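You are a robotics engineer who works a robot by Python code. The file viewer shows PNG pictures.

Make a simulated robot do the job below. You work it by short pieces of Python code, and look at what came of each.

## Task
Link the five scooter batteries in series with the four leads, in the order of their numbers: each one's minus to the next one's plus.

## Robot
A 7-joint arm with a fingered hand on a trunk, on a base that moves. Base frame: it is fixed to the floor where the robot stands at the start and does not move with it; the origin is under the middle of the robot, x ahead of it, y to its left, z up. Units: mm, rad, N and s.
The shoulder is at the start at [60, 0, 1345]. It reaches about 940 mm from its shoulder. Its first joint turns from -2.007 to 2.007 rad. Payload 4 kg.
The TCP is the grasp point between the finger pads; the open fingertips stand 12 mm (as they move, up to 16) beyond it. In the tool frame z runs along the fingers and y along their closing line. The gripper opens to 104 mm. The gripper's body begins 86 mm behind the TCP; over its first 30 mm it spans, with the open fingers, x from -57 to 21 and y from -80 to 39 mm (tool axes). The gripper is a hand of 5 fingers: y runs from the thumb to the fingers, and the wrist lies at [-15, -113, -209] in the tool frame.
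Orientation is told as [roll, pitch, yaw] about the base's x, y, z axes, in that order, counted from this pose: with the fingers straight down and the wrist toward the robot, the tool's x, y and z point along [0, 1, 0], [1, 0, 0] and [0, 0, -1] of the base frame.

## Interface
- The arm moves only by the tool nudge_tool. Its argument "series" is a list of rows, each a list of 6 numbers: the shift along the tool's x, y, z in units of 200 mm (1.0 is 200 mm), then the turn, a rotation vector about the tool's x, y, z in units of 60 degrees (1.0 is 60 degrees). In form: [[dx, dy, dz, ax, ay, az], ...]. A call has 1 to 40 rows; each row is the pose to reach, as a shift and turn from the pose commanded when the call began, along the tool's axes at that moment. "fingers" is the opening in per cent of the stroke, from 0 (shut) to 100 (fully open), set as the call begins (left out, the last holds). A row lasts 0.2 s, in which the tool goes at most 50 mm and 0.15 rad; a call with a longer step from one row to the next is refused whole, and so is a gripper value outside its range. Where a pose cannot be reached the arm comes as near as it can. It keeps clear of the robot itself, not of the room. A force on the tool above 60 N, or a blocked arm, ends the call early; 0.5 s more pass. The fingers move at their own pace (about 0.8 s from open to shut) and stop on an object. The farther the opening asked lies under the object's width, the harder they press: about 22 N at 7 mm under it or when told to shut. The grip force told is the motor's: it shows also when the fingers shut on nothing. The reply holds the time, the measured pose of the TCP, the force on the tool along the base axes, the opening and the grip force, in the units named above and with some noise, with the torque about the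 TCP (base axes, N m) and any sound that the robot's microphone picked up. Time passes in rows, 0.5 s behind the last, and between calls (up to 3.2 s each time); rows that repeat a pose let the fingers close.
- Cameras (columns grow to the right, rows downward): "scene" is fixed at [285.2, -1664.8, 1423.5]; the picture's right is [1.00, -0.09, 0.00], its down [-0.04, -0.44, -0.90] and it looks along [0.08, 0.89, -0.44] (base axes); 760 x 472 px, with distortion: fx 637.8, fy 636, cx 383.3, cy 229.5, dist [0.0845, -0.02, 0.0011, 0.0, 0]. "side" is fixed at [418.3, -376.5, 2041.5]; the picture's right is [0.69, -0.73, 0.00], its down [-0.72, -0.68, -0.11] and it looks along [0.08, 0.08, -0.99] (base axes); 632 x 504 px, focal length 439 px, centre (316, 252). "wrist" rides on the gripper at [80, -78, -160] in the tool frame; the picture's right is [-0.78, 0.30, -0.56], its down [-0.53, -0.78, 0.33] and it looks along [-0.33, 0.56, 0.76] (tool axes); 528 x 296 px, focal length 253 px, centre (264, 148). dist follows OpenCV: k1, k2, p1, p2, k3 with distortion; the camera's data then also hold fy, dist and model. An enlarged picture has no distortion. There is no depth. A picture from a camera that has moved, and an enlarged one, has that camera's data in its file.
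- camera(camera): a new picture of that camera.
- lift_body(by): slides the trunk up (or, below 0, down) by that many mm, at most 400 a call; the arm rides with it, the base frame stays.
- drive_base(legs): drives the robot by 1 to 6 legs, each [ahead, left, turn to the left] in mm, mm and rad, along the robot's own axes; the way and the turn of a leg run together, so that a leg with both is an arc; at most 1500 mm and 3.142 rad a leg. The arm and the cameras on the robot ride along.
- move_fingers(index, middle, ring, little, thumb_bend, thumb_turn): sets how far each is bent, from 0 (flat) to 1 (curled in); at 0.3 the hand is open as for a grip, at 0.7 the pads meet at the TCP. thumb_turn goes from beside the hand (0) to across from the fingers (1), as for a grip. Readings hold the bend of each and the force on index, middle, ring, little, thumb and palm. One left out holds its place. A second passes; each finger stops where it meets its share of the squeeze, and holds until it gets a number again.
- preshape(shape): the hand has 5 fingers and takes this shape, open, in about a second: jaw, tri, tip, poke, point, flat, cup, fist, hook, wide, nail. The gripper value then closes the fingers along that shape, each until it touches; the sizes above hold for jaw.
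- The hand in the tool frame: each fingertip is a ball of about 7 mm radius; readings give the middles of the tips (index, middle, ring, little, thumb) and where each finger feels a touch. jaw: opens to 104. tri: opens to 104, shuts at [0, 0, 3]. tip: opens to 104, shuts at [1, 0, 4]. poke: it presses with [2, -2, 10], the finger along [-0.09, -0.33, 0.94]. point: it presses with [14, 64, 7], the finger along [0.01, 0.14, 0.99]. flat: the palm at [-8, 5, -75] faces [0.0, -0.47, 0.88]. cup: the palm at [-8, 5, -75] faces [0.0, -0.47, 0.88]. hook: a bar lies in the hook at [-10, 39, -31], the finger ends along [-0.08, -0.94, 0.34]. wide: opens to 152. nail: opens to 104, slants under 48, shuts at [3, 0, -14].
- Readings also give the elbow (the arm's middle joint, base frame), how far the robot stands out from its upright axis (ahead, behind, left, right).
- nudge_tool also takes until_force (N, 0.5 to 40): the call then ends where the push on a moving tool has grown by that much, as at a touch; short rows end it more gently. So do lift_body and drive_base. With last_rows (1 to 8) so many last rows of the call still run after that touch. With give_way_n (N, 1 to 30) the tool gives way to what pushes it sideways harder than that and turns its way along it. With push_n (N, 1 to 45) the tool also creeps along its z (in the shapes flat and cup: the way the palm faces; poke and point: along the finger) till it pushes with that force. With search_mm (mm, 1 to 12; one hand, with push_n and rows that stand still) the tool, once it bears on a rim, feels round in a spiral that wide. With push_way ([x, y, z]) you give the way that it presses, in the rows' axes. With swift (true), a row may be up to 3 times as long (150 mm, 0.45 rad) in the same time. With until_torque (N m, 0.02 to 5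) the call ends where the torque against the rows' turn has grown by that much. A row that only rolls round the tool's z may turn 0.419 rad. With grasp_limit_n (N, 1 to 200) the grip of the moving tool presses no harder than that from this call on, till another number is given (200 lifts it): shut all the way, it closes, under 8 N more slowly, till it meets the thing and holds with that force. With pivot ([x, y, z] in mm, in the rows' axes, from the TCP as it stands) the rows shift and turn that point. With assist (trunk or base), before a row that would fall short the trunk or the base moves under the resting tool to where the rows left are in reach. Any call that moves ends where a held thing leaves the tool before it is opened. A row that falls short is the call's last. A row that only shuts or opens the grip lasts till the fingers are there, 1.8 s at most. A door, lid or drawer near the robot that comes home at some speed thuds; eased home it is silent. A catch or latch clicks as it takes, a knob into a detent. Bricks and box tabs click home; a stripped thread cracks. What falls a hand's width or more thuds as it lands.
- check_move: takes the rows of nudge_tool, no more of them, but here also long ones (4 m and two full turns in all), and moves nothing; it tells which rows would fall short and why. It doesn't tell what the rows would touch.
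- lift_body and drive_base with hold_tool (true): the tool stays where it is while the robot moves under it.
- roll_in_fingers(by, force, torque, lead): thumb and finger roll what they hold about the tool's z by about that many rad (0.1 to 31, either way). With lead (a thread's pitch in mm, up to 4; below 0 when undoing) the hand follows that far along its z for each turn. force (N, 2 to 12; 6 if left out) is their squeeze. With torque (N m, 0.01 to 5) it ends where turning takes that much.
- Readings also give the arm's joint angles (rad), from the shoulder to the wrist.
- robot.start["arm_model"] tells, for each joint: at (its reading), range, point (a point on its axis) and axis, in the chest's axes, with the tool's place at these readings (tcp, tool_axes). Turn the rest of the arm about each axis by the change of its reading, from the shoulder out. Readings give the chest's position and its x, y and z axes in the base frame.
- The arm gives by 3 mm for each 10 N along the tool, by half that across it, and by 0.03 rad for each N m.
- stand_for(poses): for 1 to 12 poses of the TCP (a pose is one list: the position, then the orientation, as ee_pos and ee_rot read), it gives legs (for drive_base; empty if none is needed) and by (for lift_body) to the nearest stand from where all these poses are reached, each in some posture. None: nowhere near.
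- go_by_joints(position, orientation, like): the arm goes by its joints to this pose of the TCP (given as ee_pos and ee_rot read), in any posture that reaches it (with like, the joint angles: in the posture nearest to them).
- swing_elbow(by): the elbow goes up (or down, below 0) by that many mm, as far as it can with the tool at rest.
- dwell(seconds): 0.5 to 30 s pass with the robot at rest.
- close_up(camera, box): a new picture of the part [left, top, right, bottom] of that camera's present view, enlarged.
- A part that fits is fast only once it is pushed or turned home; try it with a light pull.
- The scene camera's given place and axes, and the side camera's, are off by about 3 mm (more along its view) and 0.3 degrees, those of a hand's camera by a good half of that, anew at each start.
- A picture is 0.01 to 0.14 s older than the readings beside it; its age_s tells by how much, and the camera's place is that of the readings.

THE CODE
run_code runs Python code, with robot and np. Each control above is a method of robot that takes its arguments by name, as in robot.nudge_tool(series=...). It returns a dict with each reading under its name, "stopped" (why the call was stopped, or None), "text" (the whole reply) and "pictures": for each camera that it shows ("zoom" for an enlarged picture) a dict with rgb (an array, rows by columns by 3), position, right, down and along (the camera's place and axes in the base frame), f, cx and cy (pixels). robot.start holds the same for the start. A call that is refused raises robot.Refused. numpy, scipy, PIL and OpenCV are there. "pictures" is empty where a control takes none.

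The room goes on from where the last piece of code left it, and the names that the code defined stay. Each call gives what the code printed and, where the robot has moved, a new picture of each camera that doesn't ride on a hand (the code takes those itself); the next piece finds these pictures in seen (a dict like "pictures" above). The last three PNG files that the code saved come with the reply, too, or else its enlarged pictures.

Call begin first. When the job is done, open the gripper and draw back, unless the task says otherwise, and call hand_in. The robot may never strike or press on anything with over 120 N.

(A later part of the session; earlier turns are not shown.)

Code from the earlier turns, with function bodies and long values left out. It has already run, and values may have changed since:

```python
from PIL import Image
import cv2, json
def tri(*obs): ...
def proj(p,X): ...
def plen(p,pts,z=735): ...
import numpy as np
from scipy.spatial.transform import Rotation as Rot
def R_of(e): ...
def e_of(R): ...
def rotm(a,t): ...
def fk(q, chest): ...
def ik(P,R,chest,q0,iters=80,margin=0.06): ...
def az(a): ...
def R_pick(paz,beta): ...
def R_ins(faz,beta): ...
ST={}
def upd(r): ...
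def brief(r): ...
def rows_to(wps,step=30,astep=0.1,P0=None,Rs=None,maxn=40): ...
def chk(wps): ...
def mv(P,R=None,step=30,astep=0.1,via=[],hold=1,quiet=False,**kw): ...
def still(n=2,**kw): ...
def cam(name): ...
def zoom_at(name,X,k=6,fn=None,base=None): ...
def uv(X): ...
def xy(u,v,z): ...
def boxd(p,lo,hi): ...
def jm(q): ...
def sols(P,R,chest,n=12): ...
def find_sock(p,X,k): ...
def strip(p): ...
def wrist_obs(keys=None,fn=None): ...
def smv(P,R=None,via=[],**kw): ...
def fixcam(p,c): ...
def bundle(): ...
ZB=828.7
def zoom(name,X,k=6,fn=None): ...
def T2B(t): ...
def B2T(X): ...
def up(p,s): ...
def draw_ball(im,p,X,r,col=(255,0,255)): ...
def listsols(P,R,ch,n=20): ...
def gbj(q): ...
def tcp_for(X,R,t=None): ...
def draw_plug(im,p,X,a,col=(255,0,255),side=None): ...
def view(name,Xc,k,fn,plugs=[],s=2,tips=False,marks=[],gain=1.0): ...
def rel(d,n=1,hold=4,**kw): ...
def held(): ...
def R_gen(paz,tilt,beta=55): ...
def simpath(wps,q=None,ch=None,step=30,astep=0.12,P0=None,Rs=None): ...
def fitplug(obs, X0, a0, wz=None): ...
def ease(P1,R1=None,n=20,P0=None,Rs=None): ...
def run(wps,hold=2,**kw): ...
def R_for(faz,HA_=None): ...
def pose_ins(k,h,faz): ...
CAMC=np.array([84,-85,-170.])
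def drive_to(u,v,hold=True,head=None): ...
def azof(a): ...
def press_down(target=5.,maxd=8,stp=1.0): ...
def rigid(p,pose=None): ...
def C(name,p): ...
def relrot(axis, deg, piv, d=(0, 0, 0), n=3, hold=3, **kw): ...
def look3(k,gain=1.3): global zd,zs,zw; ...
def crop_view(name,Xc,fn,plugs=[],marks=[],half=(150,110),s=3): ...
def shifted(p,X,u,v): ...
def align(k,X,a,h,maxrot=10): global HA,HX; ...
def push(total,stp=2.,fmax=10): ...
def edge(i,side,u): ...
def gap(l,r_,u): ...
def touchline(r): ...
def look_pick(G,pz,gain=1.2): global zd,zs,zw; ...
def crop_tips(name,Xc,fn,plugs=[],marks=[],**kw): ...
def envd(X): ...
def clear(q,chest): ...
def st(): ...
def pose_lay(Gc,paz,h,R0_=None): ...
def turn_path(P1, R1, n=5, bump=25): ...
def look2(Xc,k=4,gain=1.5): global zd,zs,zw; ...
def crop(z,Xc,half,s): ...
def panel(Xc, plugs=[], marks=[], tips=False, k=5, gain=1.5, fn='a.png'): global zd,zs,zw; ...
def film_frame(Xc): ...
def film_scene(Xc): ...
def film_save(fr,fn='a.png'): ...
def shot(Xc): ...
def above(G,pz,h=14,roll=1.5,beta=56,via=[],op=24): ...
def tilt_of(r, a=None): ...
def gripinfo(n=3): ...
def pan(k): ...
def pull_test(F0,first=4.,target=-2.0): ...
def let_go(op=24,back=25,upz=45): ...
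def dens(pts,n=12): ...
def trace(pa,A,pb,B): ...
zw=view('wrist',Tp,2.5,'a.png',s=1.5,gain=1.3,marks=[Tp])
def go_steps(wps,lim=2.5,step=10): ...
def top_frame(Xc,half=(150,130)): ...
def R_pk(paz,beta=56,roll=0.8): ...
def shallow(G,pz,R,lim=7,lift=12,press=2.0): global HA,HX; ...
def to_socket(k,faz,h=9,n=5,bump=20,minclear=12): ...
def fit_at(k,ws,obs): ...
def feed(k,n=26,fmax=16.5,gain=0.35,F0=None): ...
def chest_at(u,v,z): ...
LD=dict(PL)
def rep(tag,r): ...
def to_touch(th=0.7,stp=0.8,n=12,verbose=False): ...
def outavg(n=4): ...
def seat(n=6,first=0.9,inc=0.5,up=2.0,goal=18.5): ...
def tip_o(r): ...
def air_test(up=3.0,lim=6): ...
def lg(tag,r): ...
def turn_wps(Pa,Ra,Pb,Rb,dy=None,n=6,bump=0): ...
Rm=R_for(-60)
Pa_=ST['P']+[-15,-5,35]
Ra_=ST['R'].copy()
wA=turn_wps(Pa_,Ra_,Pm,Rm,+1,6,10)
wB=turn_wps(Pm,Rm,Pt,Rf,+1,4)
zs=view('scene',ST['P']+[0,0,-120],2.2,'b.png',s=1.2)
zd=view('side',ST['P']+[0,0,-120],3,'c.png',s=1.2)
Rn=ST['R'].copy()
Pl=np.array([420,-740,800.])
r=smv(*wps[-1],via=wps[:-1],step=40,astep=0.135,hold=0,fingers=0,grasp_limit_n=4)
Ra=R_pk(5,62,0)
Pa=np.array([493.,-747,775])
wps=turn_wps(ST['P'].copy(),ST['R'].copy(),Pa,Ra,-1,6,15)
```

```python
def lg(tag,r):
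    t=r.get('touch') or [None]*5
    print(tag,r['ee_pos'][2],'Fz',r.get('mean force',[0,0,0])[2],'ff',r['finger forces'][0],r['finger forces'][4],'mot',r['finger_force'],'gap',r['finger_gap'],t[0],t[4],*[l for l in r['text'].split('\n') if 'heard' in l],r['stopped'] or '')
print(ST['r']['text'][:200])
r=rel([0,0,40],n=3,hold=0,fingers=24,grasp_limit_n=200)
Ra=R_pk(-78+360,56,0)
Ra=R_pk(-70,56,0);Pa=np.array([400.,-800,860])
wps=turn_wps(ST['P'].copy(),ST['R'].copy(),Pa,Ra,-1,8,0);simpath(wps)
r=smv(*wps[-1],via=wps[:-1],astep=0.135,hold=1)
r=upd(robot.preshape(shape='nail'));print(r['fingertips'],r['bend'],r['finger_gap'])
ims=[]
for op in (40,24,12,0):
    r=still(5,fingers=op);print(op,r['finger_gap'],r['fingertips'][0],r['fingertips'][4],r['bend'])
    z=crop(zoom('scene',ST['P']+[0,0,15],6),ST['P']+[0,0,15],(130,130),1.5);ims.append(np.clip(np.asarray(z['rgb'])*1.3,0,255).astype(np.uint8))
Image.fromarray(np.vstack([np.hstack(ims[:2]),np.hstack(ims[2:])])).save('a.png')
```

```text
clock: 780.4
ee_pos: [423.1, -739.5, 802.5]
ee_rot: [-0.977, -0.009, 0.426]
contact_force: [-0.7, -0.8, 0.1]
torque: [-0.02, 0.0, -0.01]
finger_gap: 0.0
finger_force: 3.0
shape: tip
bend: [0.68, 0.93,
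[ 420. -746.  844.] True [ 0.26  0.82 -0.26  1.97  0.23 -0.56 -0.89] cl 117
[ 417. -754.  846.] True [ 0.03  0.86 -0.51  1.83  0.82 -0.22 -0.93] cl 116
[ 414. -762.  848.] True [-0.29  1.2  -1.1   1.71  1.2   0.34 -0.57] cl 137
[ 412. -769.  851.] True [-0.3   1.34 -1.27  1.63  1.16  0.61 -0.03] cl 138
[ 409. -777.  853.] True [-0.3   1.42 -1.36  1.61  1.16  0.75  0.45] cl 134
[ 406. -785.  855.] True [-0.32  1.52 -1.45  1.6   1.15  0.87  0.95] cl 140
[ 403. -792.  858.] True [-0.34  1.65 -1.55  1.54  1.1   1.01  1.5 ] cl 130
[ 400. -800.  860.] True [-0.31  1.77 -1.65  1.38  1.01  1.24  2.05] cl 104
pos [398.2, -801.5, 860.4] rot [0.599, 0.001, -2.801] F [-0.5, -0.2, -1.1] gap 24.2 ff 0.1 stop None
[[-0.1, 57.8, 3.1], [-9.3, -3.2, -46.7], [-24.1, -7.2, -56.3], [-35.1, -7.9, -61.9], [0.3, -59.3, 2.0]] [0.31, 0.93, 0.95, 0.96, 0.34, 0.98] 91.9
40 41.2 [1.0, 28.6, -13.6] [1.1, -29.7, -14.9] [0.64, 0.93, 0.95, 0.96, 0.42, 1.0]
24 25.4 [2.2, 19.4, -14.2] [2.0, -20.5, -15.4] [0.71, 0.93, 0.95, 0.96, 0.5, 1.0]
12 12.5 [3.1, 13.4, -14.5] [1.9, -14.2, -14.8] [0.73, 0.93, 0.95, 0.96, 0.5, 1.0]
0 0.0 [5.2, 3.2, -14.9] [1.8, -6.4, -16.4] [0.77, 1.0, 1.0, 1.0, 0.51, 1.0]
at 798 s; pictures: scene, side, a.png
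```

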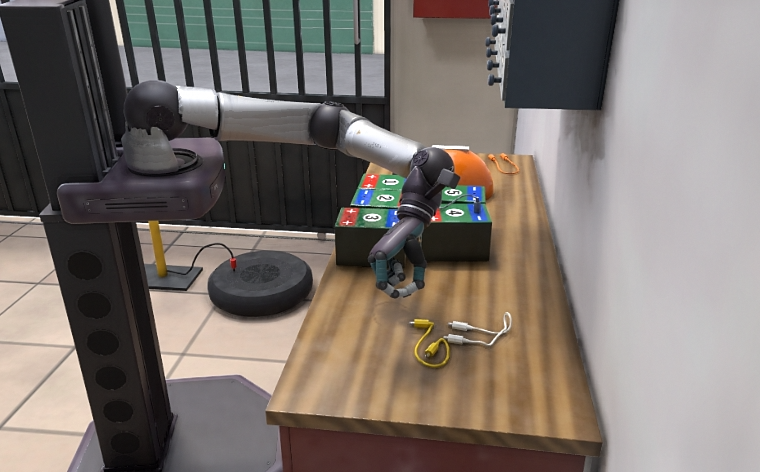

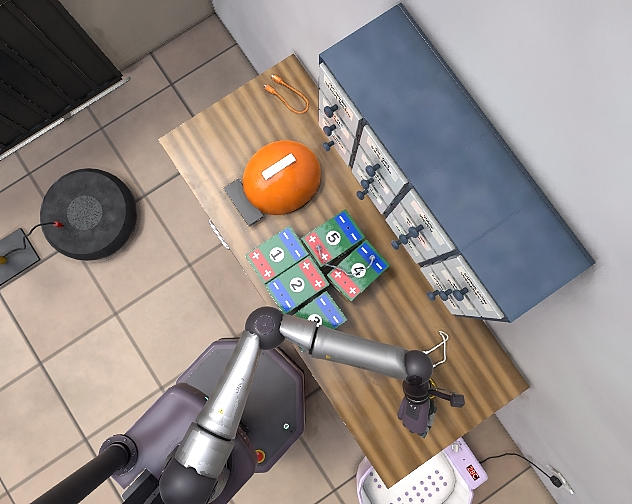

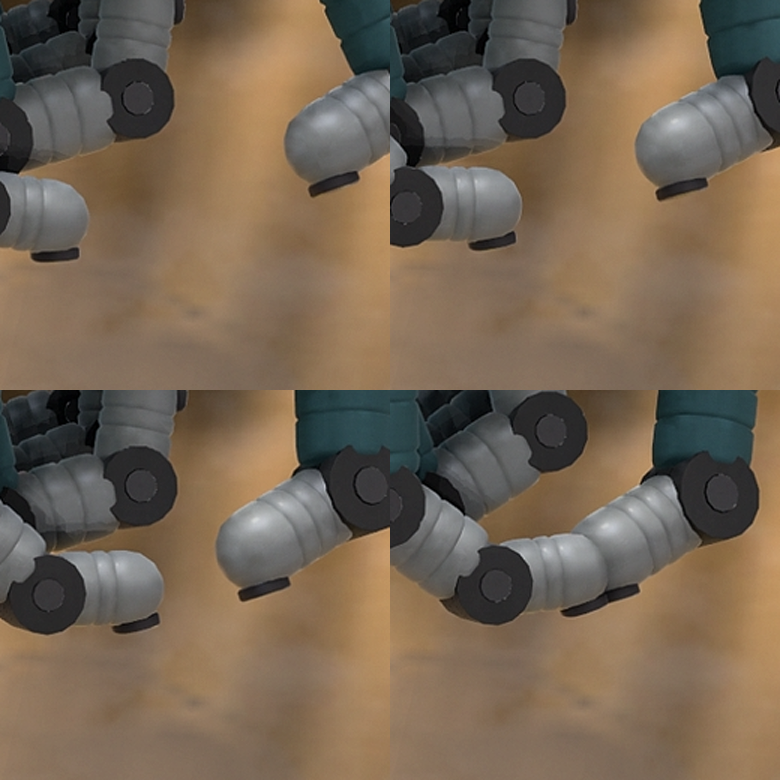

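```python
r=upd(robot.preshape(shape='tip'));r=still(2,fingers=24)
Ra=R_pk(-20,70,0);Pa=np.array([400.,-800,900])
qq,ok=ik(Pa,Ra,ST['chest'],np.array([0.6,0.7,0.15,1.7,1.5,-0.6,-0.2]));print(qq,ok,clear(qq,ST['chest']))
print([round(clear(ST['q']+(qq-ST['q'])*s,ST['chest'])) for s in np.linspace(0,1,9)],[fk(ST['q']+(qq-ST['q'])*s,ST['chest'])[0].round() for s in np.linspace(0,1,5)])
r=rel([0,0,50],n=3,hold=0)
r=gbj(qq)
# yaw range with the fingers straight down
Pv=np.array([430,-720,745.])
for sgn in (1,-1):
    q=qq.copy();q,ok=ik(Pv,R_pk(-20,90,0),ST['chest'],q);last=None
    for d in range(0,330,10):
        q,ok=ik(Pv,R_pk(-20+sgn*d,90,0),ST['chest'],q)
        if not ok:break
        if d%40==0:print(-20+sgn*d,q,round(clear(q,ST['chest'])))
    print('ends at',-20+sgn*d)
zd1=view('side',np.array([470,-740,737.]),4,'b.png',s=1.5)
zs2=view('scene',np.array([470,-740,737.]),4.5,'c.png',s=1.3)
```

```text
[ 0.65  0.69  0.17  1.73  1.85 -0.7  -0.61] True 163.18717712786454
[103, 141, 110, 91, 89, 104, 135, 180, 163] [array([ 400., -800.,  862.]), array([ 401., -839.,  769.]), array([ 421., -845.,  759.]), array([ 428., -838.,  810.]), array([ 400., -800.,  900.])]
pos [399.4, -801.8, 899.4] rot [0.347, 0.002, -1.917] F [0.6, 0.7, 1.2] gap 22.3 ff 0.0 stop None
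[ 0.64  0.69  0.16  1.73  1.85 -0.7  -0.61] [ -95.6 -438.9 1083.3    0. ]
-20 [ 0.5   1.13  0.25  1.4   2.01 -1.   -0.77] 92
20 [ 0.52  1.02  0.13  1.67  1.45 -0.54 -0.83] 92
60 [ 0.83  1.02  0.3   1.74  0.46 -0.27 -0.71] 92
100 [ 1.2   1.2   0.67  1.57 -0.12  0.18 -1.07] 92
140 [ 1.23  1.4   0.88  1.24 -0.32  0.82 -1.57] 92
180 [ 1.04  1.52  0.93  0.86 -0.46  1.4  -2.07] 92
220 [ 0.81  1.58  0.88  0.59 -0.65  1.77 -2.63] 92
ends at 250
-20 [ 0.5   1.13  0.25  1.4   2.01 -1.   -0.77] 92
-60 [ 0.51  1.29  0.28  1.03  2.37 -1.4  -0.53] 92
-100 [ 0.57  1.44  0.31  0.68  2.68 -1.69 -0.15] 92
-140 [ 0.74  1.51  0.55  0.59  2.8  -1.72  0.42] 92
-180 [ 1.01  1.48  0.82  0.86  2.8  -1.38  1.03] 92
-220 [ 1.24  1.4   0.89  1.24  2.8  -0.83  1.58] 92
-260 [ 1.23  1.22  0.71  1.57  2.8  -0.19  2.26] 92
ends at -290
at 807 s; pictures: scene, side, b.png, c.png
```

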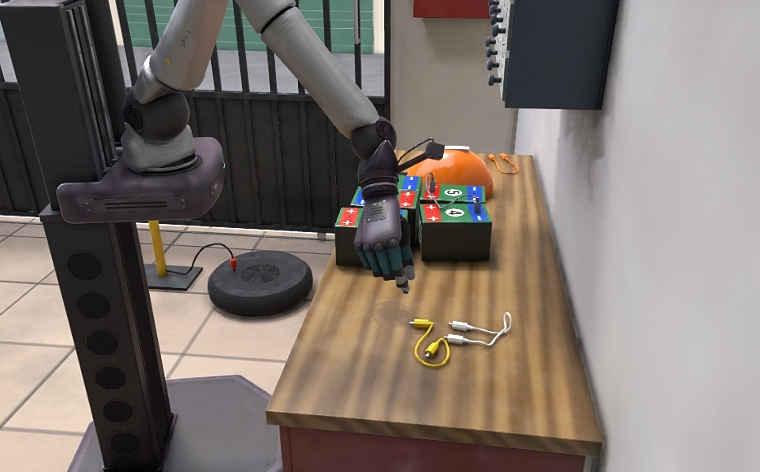

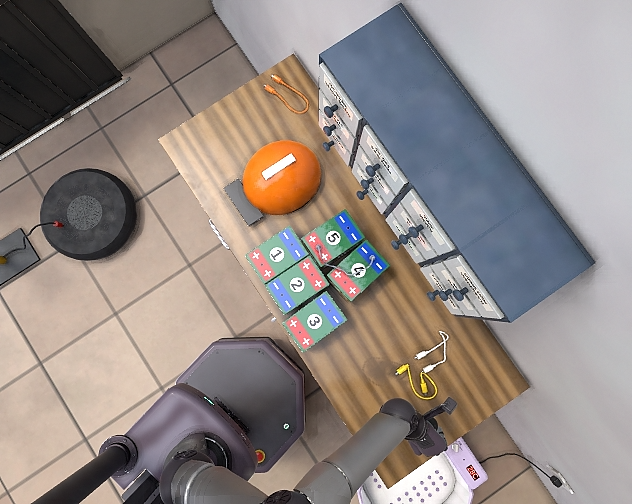

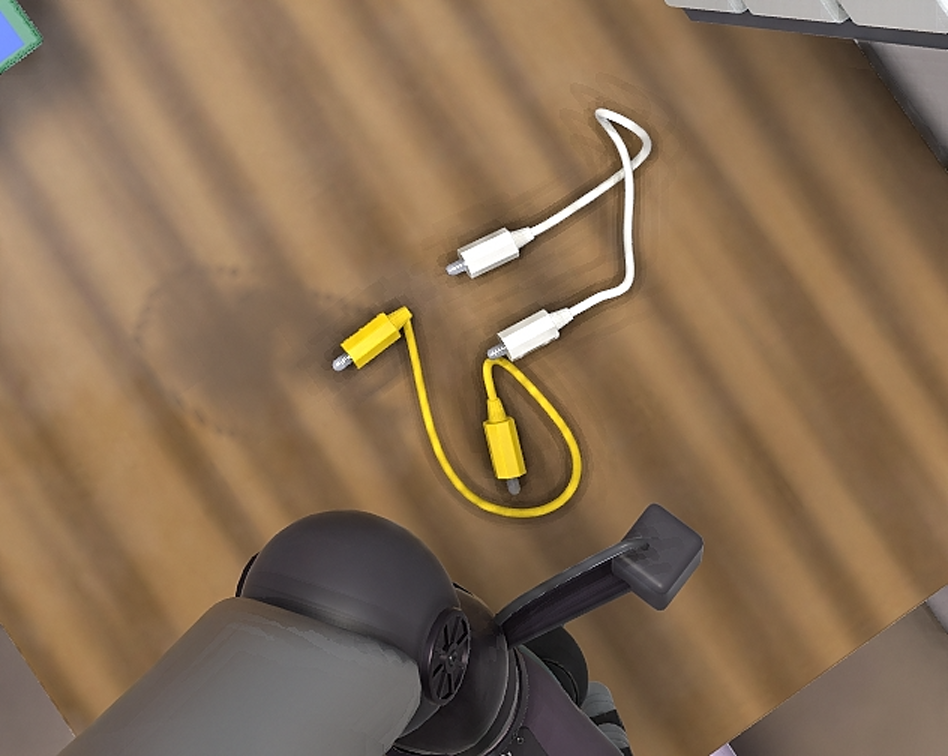

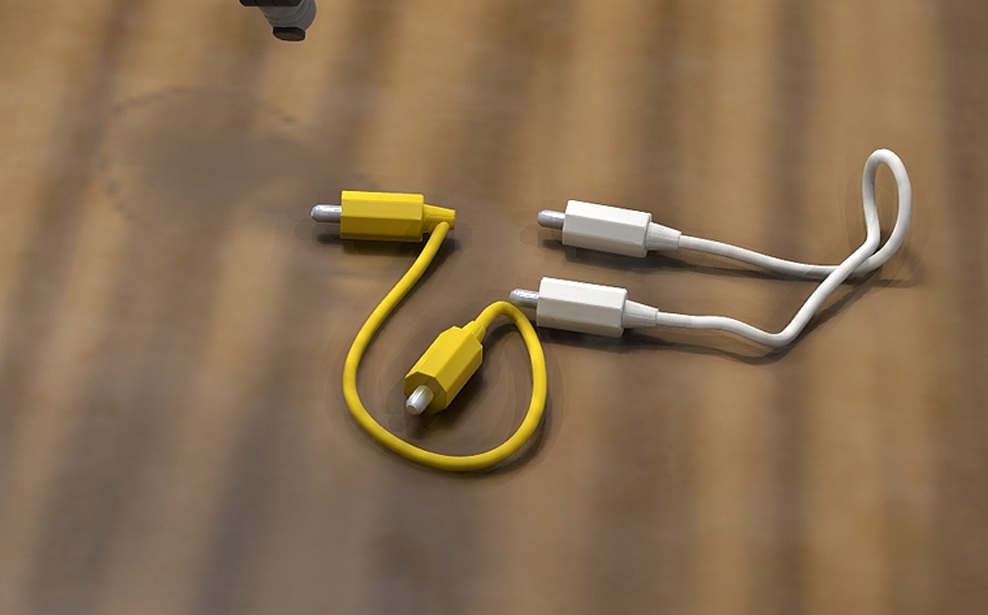

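```python
Xa,aa=fitplug([(zd1,334,367,22.5),(zd1,408,313,-22),(zs2,312,213,22.5),(zs2,455,217,-22)],np.r_[430,-690,737.],az(170));print(Xa,azof(aa),aa[2])
Xw,aw=fitplug([(zd1,488,355,22.5),(zd1,570,314,-22),(zs2,510,297,22.5),(zs2,657,317,-22)],np.r_[498,-745,737.],az(158));print(Xw,azof(aw),aw[2]);LD['w2']=(Xw,aw)
def chk(wps,minc=25,q=None):
    # True if my own IK reaches every pose with that clearance
    q=ST['q'].copy() if q is None else q;Pa,Ra=ST['P'],ST['R'];cl=1e9;okk=True
    for P,R in wps:
        P=np.array(P,float);rv=Rot.from_matrix(Ra.T@R).as_rotvec();n=int(max(1,np.ceil(np.linalg.norm(P-Pa)/30),np.ceil(np.linalg.norm(rv)/0.12)))
        for k in range(1,n+1):
            q,ok=ik(Pa+(P-Pa)*k/n,Ra@Rot.from_rotvec(rv*k/n).as_matrix(),ST['chest'],q);okk&=bool(ok);cl=min(cl,clear(q,ST['chest']))
        Pa,Ra=P,R
    print('chk',okk,round(cl),q);return okk and cl>minc
def go(wps,minc=25,**kw):
    assert chk(wps,minc)
    kw.setdefault('astep',0.135);kw.setdefault('hold',2);kw.setdefault('quiet',True)
    r=smv(*wps[-1],via=wps[:-1],**kw);lg('go',r);return r
def tw(Pb,Rb,dy=None,n=6,bump=0): return turn_wps(ST['P'].copy(),ST['R'].copy(),np.array(Pb,float),Rb,dy,n,bump)
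OFF=np.array([0.5,2.3,0])
pz=azof(aa)%360;Rv=R_pk(pz,90,0);G=Xa-OFF;G[2]=738
r=go(tw(tcp_for(G+[0,0,60],Rv),Rv,+1,8),fingers=24)
r=go([(tcp_for(G+[0,0,14],Rv),Rv)],step=15)
panel(G,[(G,az(pz))],tips=True,k=4,gain=1.1)
```

```text
res [ 0.1 -0.1  0.4 -0.3  0.1  0.  -0.7  0. ]
[ 443.67 -689.46  738.64] 169.0718268971751 -0.03246735549809194
res [-0.   0.1  0.1 -0.1  0.3  0.  -0.4 -0. ]
[ 497.76 -743.    738.26] 159.68548642091665 -0.0214738913481368
chk True 149 [ 0.95  1.24  0.58  1.06  0.03  1.22 -2.04]
go 800.9 Fz -0.16 ff 0.1 0.1 mot 0.1 gap 22.3 None None 
chk True 103 [ 0.94  1.33  0.58  1.02 -0.    1.17 -2.07]
go 756.1 Fz -0.21 ff 0.0 0.0 mot 0.1 gap 22.3 None None
at 815 s; pictures: scene, side, a.png
```

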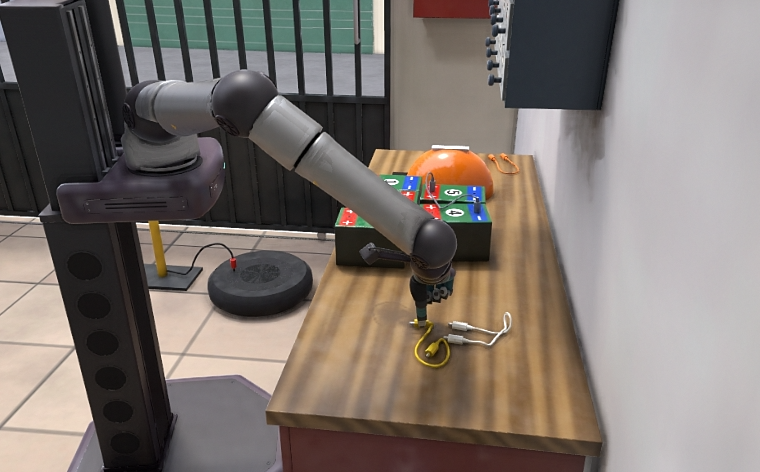

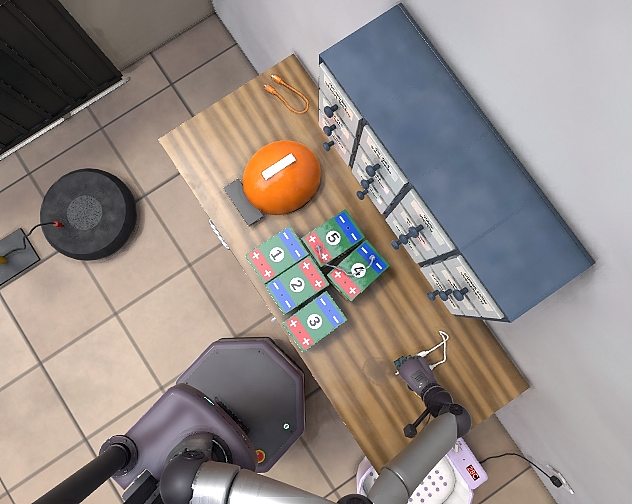

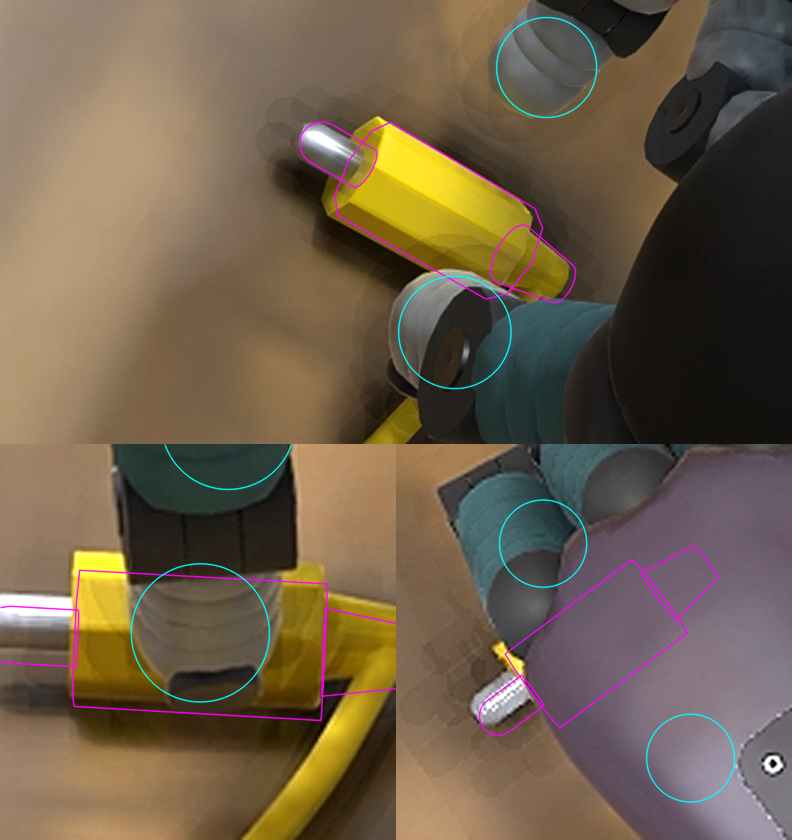

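```python
r=rel([0,0,-9],n=3,hold=2)
r=to_touch(th=0.8,stp=0.8);lg('touch',r)
zt=r['ee_pos'][2]
r=still(6,fingers=0,grasp_limit_n=9);lg('sq',r)
r=rel([0,0,10],n=2,hold=0);lg('up',r)
Rv2=R_pk(0,90,0)
r=go(tw([440,-720,zt+4],Rv2,-1,8,8),astep=0.14,hold=1)
r=to_touch(th=0.6,stp=1.0);lg('touch',r)
r=rel([0,0,0.8],hold=3,fingers=24)
r=rel([0,0,14],n=2,hold=2)
panel(ST['P']-[0,0,20],[],tips=True,k=2.5,gain=1.1)
```

```text
touch 742.3 Fz 1.83 ff 1.6 0.4 mot 0.2 gap 22.2 [3.6, 20.7, 12.9] [2.7, -24.1, 12.6] 
sq 742.4 Fz 3.56 ff 12.2 9.3 mot 8.9 gap 7.2 [0.7, 10.5, 6.5] [-0.3, -6.8, 3.7] 
up 750.4 Fz 0 ff 9.3 9.1 mot 9.6 gap 7.7 [0.4, 7.7, 4.5] [-0.2, -6.9, 4.8] 
chk True 93 [ 0.72  1.15  0.53  1.53  1.55 -1.   -0.84]
go 748.9 Fz 0 ff 8.9 8.7 mot 8.8 gap 7.7 [-0.9, 7.8, 5.3] [0.1, -6.8, 3.6] 
touch 742.9 Fz 0.88 ff 10.9 9.1 mot 8.7 gap 7.7 [0.5, 9.0, 6.9] [-0.4, -6.9, 4.8]
at 842 s; pictures: scene, side, a.png
```

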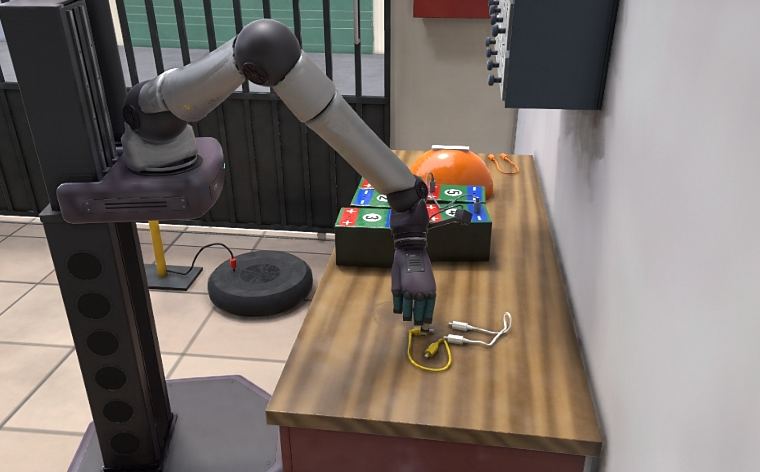

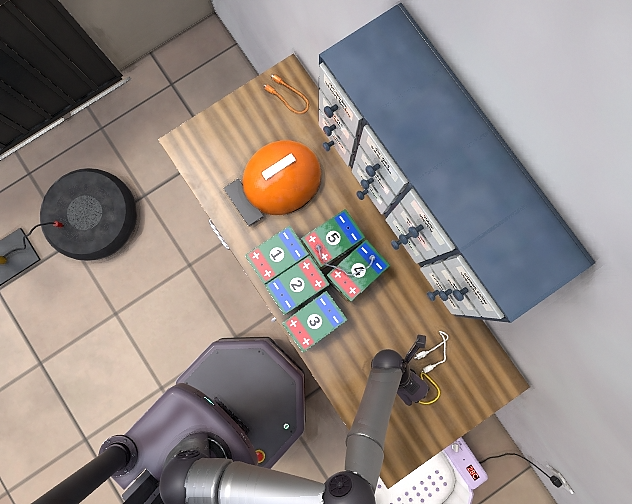

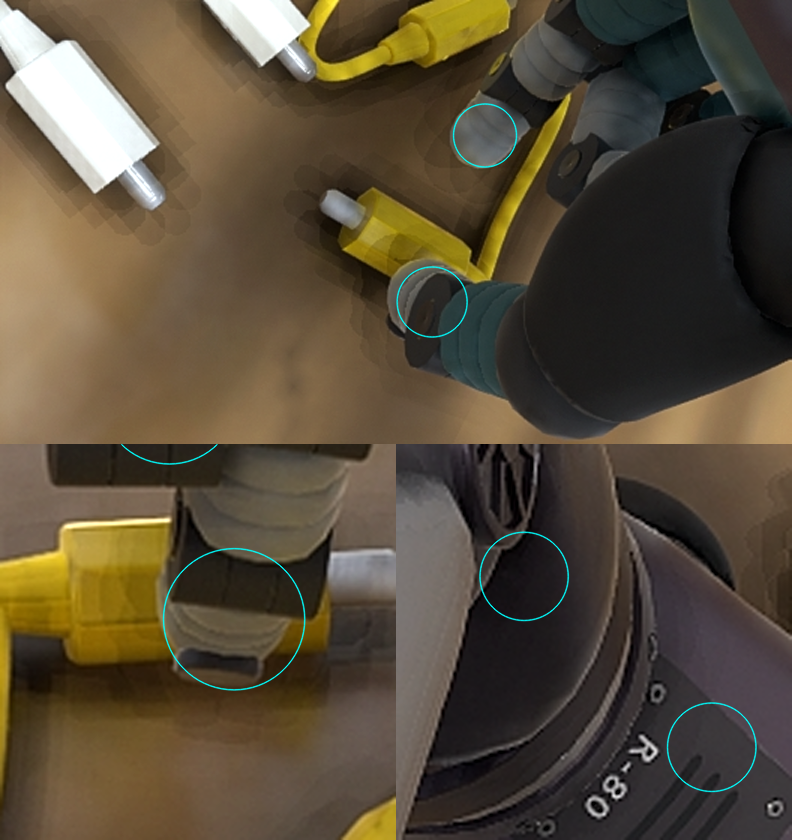

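```python
Xs,as_=fitplug([(zs,63,592,-12.7),(zs,330,594,12.7),(zw,322,196,22.5)],np.array([440,-718,738.]),az(0),wz=738.1);print(Xs,azof(as_))
BETA=72;pz=azof(as_);R=R_pk(pz,BETA,0);G=Xs-OFF
r=go(tw(tcp_for(G+[0,0,8],R),R,None,3))
HA=ST['R'].T@az(pz);HX=np.array([0.8,0,3.9])
panel(G,[(G,az(pz))],tips=True,k=4.5,gain=1.1)
```

```text
res [ 1.2 -0.  -0.6 -0.3  0.6  0.1]
[ 441.32 -712.76  737.63] -4.467036047400002
chk True 85 [ 0.78  1.12  0.52  1.72  1.2  -0.89 -0.28]
go 747.5 Fz 0.09 ff 0.0 0.1 mot 0.1 gap 26.1 None None
at 843 s; pictures: scene, side, a.png
```

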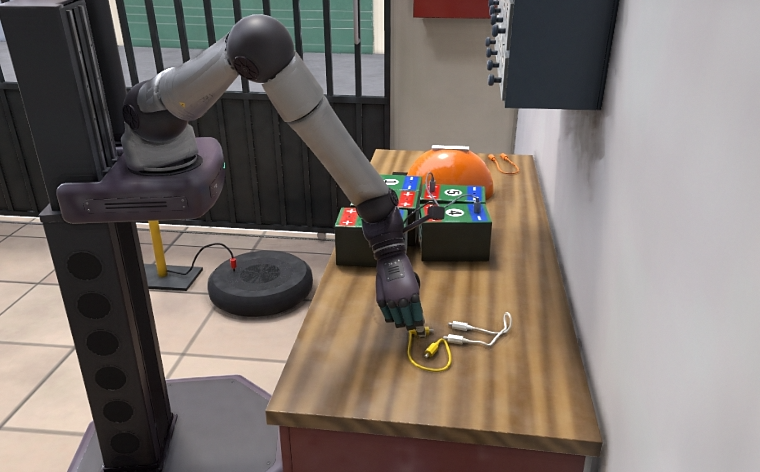

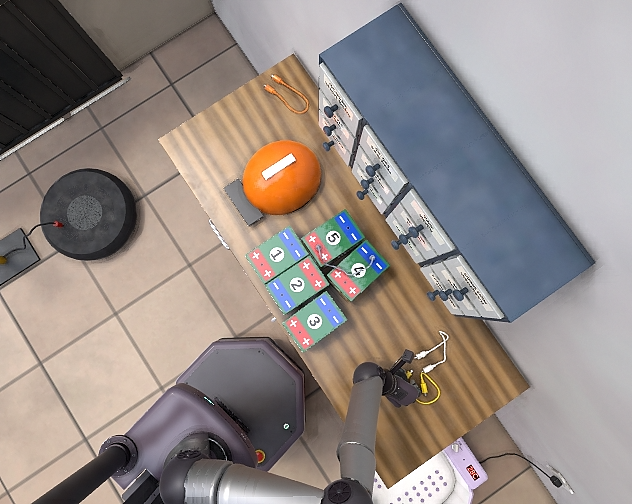

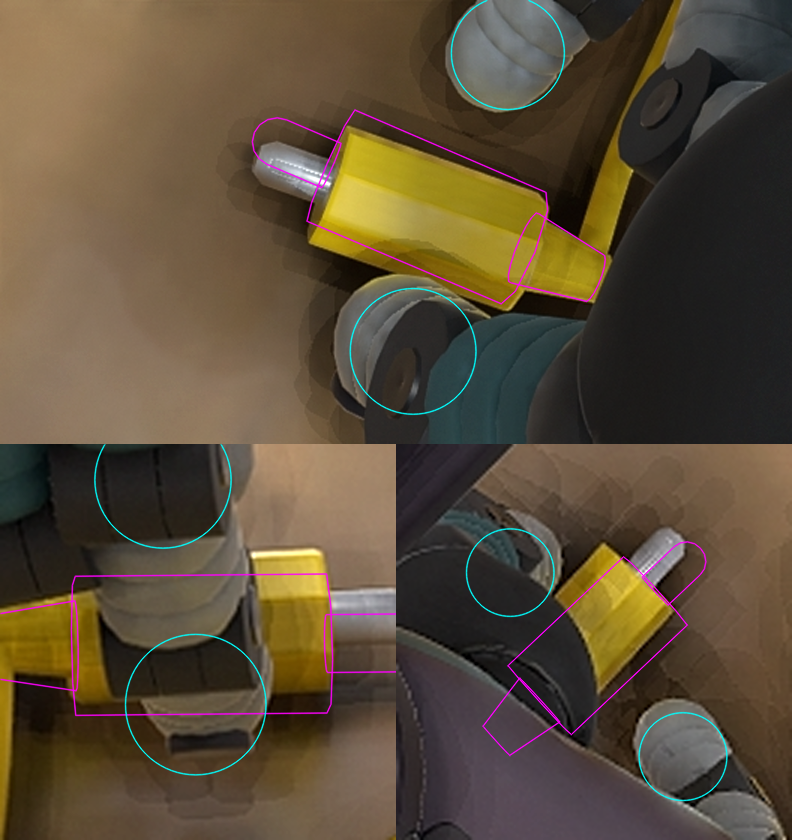

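```python
r=relrot([0,0,1.],3,[0.3,0,3.6],d=[0,1.2,-2.5],n=2,hold=2);pz+=3
r=to_touch(th=2.0,stp=0.8);lg('touch',r)
r=still(6,fingers=0,grasp_limit_n=200);lg('sq',r)
r=rel([0,0,6],n=2,hold=2);lg('up',r)
HA=ST['R'].T@az(pz);HX=np.array([0.8,0,4.4])
ims=[]
for i in range(4):
    r=still(8,fingers=0,grasp_limit_n=200);lg('hold',r)
    if i in (0,3):
        z=zoom('wrist',held()[0],4.5);im=np.clip(np.asarray(z['rgb'])*1.2,0,255).astype(np.uint8);draw_plug(im,z,*held());ims.append(im)
Image.fromarray(np.vstack(ims)).save('a.png')
```

```text
touch 742.4 Fz 4.22 ff 0.0 4.4 mot 0.1 gap 26.5 None [-4.6, -22.9, 11.5] 
sq 743.5 Fz 4.32 ff 20.6 22.6 mot 22.0 gap 8.0 [2.0, 6.3, 4.2] [-0.1, -9.0, 4.7] 
up 747.1 Fz -0.31 ff 10.0 9.8 mot 10.3 gap 8.9 [0.7, 6.3, 4.2] [-0.1, -8.2, 4.0] 
hold 747.0 Fz -0.12 ff 10.0 9.6 mot 11.0 gap 9.0 [1.0, 7.3, 3.6] [0.7, -7.6, 4.4] 
hold 747.0 Fz -0.13 ff 9.9 9.7 mot 9.8 gap 9.3 [1.0, 6.1, 4.3] [0.6, -8.1, 4.3] 
hold 747.0 Fz -0.13 ff 9.8 9.6 mot 9.9 gap 9.3 [0.9, 6.8, 4.1] [1.0, -8.4, 4.1] 
hold 747.0 Fz -0.02 ff 9.9 9.6 mot 9.6 gap 9.3 [1.1, 6.7, 3.9] [0.6, -8.2, 3.8]
at 860 s; pictures: scene, side, a.png
```

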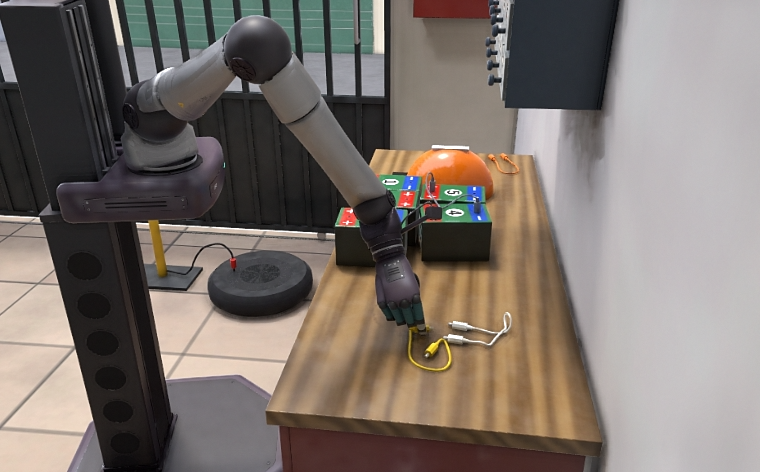

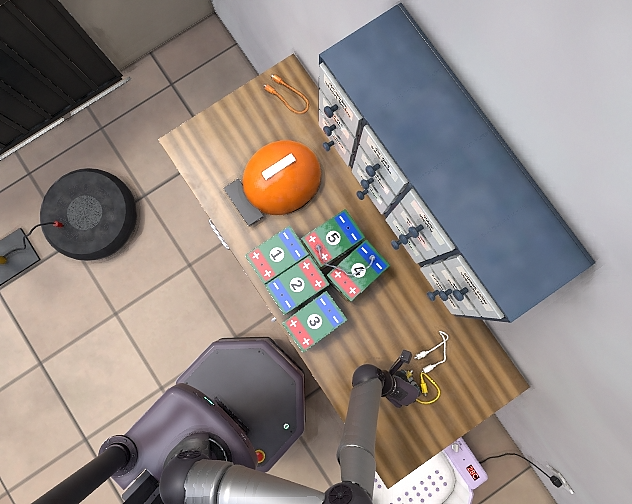

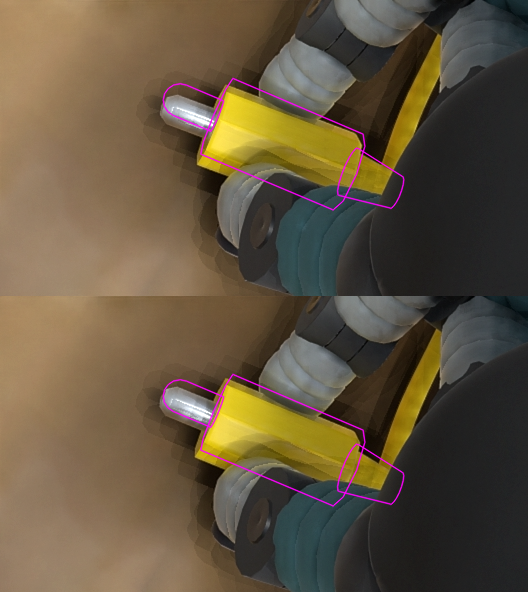

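```python
Rm=R_for(-60);Rf=R_for(-6)
Pa_=ST['P']+[-5,-5,35];Ra_=ST['R'].copy()
wA=[(Pa_,Ra_)]+turn_wps(Pa_,Ra_,np.array([430,-730,830.]),Rm,+1,6,5)
wB=turn_wps(wA[-1][0],Rm,np.array([430,-720,830.]),Rf,+1,3)
simpath(wA+wB)
if chk(wA+wB):
    r=go(wA+wB,astep=0.14)
    crop_view('scene',held()[0],'a.png',[held()],half=(110,100),s=3)
```

```text
[ 433. -719.  782.] True [ 0.83  1.03  0.55  1.78  1.21 -0.86 -0.35] cl 101
[ 433. -721.  792.] True [ 0.82  0.98  0.53  1.73  1.37 -0.76 -0.93] cl 124
[ 432. -723.  802.] True [ 0.77  0.96  0.5   1.7   1.39 -0.76 -1.37] cl 135
[ 432. -724.  811.] True [ 0.7   0.94  0.44  1.75  1.21 -0.76 -1.58] cl 99
[ 431. -726.  818.] True [ 0.66  0.93  0.37  1.87  0.82 -0.81 -1.58] cl 73
[ 431. -728.  824.] True [ 0.68  0.97  0.3   1.99  0.3  -0.98 -1.52] cl 71
[ 430. -730.  830.] True [ 0.75  1.07  0.16  2.03 -0.26 -1.24 -1.51] cl 51
[ 430. -727.  830.] True [ 0.84  1.06  0.06  1.97 -0.76 -1.21 -1.34] cl 51
[ 430. -723.  830.] True [ 0.89  1.09 -0.02  1.82 -1.22 -1.25 -1.14] cl 51
[ 430. -720.  830.] True [ 0.9   1.15 -0.09  1.6  -1.57 -1.39 -0.96] cl 51
chk True 51 [ 0.9   1.15 -0.09  1.6  -1.57 -1.39 -0.96]
chk True 51 [ 0.9   1.15 -0.09  1.6  -1.57 -1.39 -0.96]
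go 831.5 Fz -0.29 ff 9.2 9.1 mot 9.3 gap 9.4 [0.0, 7.8, 4.5] [0.1, -7.7, 4.0]
at 868 s; pictures: scene, side, a.png
```

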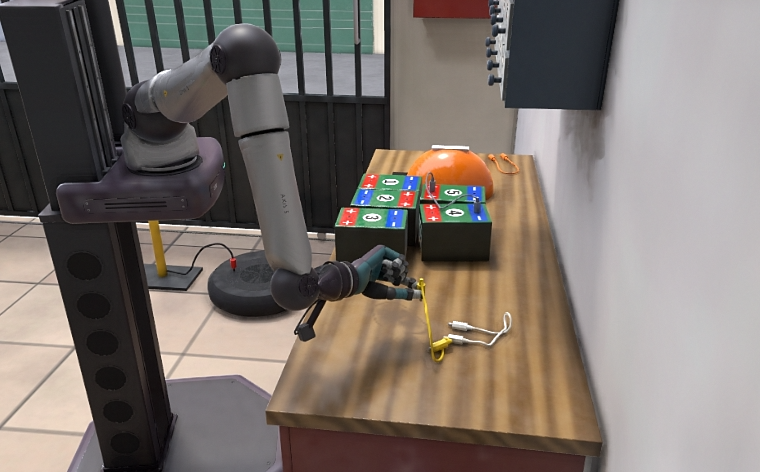

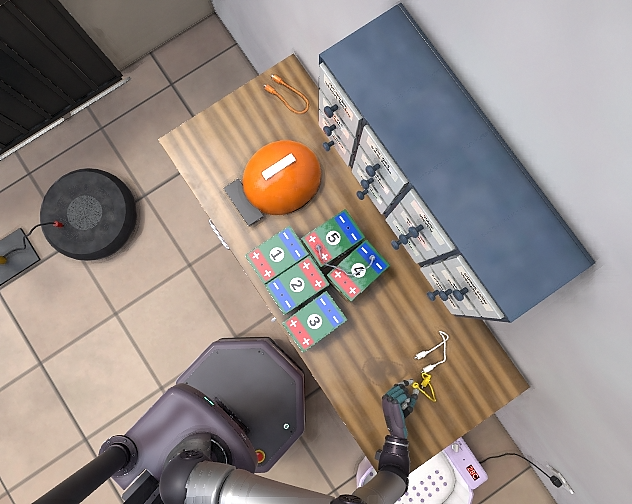

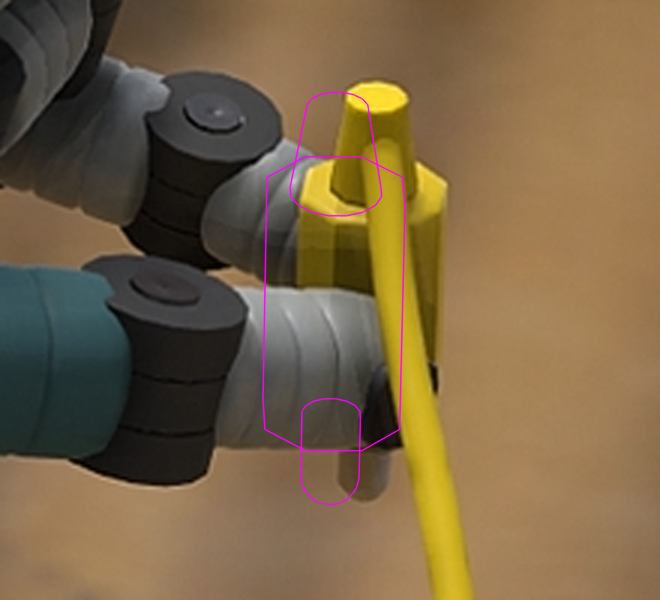

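```python
Xc=held()[0].copy();ims=[]
for i in range(3):
    z=crop(zoom('scene',Xc,6),Xc,(60,80),3);ims.append(np.asarray(z['rgb']).astype(np.uint8))
    if i<2: r=still(13);lg('hold',r)
Image.fromarray(np.hstack(ims)).save('a.png')
g=[cv2.cvtColor(i,cv2.COLOR_RGB2GRAY).astype(np.float32) for i in ims]
for k in (1,2): print(cv2.phaseCorrelate(g[0][10:170,130:330],g[k][10:170,130:330]),cv2.phaseCorrelate(g[0][200:420,0:150],g[k][200:420,0:150]))
```

```text
hold 831.5 Fz 0.07 ff 9.2 9.1 mot 9.7 gap 9.4 [-0.3, 6.6, 5.0] [-0.1, -8.4, 4.3] 
hold 831.5 Fz -0.22 ff 9.2 9.1 mot 9.9 gap 9.4 [0.4, 6.7, 5.0] [0.0, -7.2, 4.1] 
((-0.07711197271069636, -0.41988275491974036), 0.755588574141264) ((0.0545799436210217, 0.003536445030647428), 0.7989069731535735)
((-0.021347719767490503, -0.4527449646518704), 0.7338471882343293) ((0.08701744266781475, -0.00592960056752645), 0.788211937685366)
at 874 s; pictures: scene, side, a.png
```

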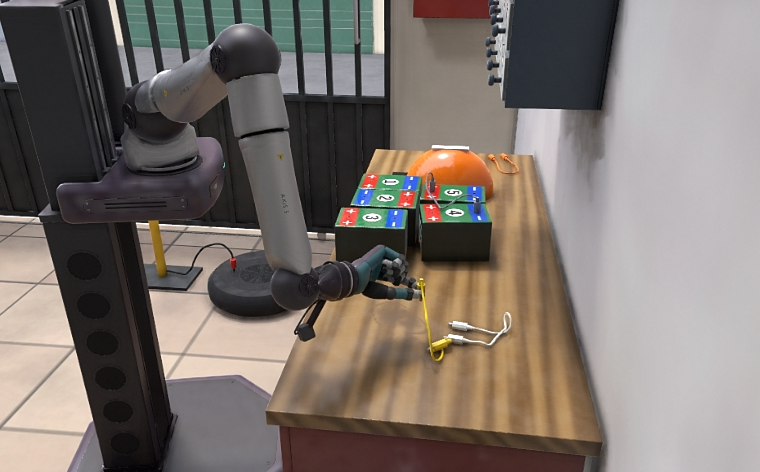

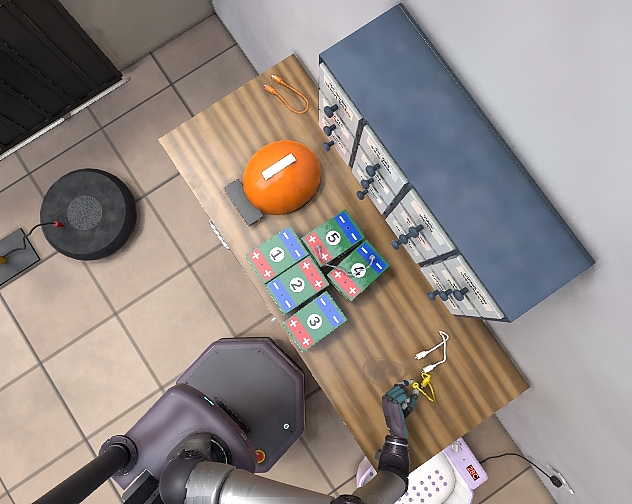

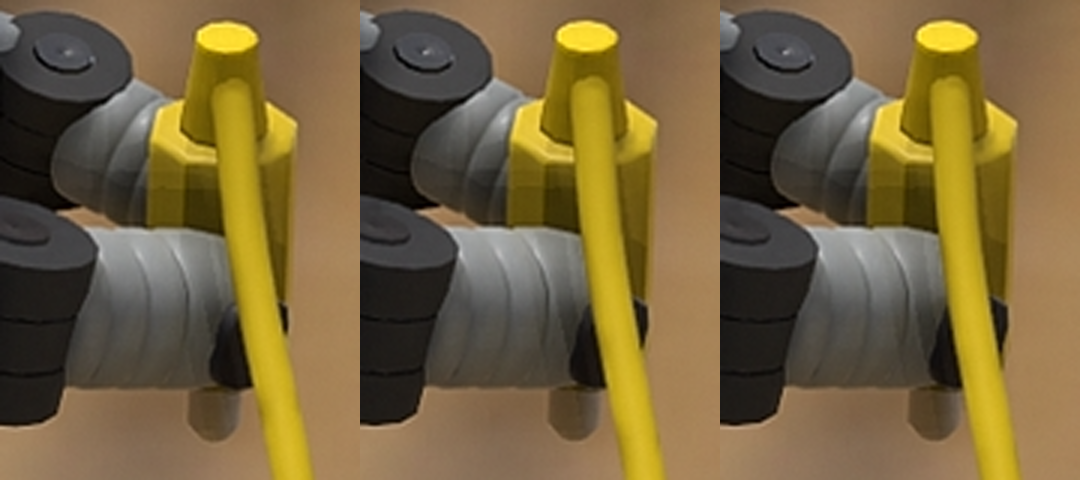

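```python
HX=np.array([0.8,-1.0,4.4])+np.array([-HA[2],0,HA[0]])*1.5
for k in ['4+','3-']:
  for faz in (-20,-6,10,20,30,40):
    P,R=pose_ins(k,-10,faz);qq,ok=ik(P,R,ST['chest'],ST['q'].copy());p,Rr,pts,ax=fk(qq,ST['chest'])
    print(k,faz,ok,qq,round(clear(qq,ST['chest'])),'cam',uv(P+R@CAMC).round(),'wrist',uv(pts[5]).round())
```

```text
4+ -20 True [ 0.35  1.06  0.37  2.08 -0.39 -1.16 -1.67] -20 cam [ 380. -336.  815.] wrist [ 369. -363.  922.]
4+ -6 True [ 0.42  1.04  0.29  2.02 -0.81 -1.08 -1.48] -7 cam [ 400. -383.  815.] wrist [ 396. -412.  922.]
4+ 10 True [ 0.43  1.04  0.18  1.88 -1.26 -1.11 -1.21] 24 cam [ 436. -429.  815.] wrist [ 440. -458.  922.]
4+ 20 True [ 0.41  1.06  0.11  1.76 -1.49 -1.19 -1.06] 24 cam [ 464. -452.  815.] wrist [ 474. -480.  922.]
4+ 30 True [ 0.39  1.1   0.05  1.63 -1.68 -1.31 -0.95] 26 cam [ 496. -470.  815.] wrist [ 511. -496.  922.]
4+ 40 True [ 0.37  1.15  0.02  1.47 -1.84 -1.42 -0.86] 28 cam [ 531. -482.  815.] wrist [ 550. -505.  922.]
3- -20 True [ 0.49  1.09  0.37  2.31 -0.5  -1.35 -1.78] 24 cam [ 301. -375.  815.] wrist [ 290. -403.  922.]
3- -6 True [ 0.55  1.04  0.25  2.25 -0.9  -1.23 -1.62] 24 cam [ 321. -422.  815.] wrist [ 317. -452.  922.]
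3- 10 True [ 0.54  1.01  0.12  2.11 -1.32 -1.22 -1.37] 31 cam [ 357. -468.  815.] wrist [ 361. -498.  922.]
3- 20 True [ 0.52  1.01  0.06  2.   -1.55 -1.27 -1.24] 38 cam [ 385. -491.  815.] wrist [ 395. -519.  922.]
3- 30 True [ 0.48  1.03 -0.    1.87 -1.73 -1.36 -1.14] 45 cam [ 417. -509.  815.] wrist [ 431. -535.  922.]
3- 40 True [ 0.46  1.07 -0.03  1.73 -1.89 -1.45 -1.05] 50 cam [ 452. -521.  815.] wrist [ 471. -544.  922.]
(X)
at 874 s; pictures: none, as the robot has not moved
```

```python
Rf=R_for(20)
r=go(tw(xy(500,-540,1100),Rf,+1,8),step=22,hold=4);st()
view('wrist',held()[0],4.5,'a.png',[held()],s=1.2,gain=1.2)
zs=view('scene',ST['P']+[0,0,-120],2.2,'b.png',s=1.2)
zd=view('side',ST['P']+[0,0,-120],3,'c.png',s=1.2)
```

```text
chk True 68 [ 0.82  0.52 -0.17  1.7  -1.96 -1.8  -0.56]
go 1098.1 Fz -0.16 ff 8.9 8.9 mot 9.6 gap 9.4 [-0.3, 6.7, 4.9] [-0.3, -7.2, 4.0] 
q [ 0.82  0.53 -0.17  1.7  -1.96 -1.78 -0.56] chest [ -95.1 -439.9 1082.2    0. ] clear 273
at 879 s; pictures: scene, side, a.png, b.png, c.png
```

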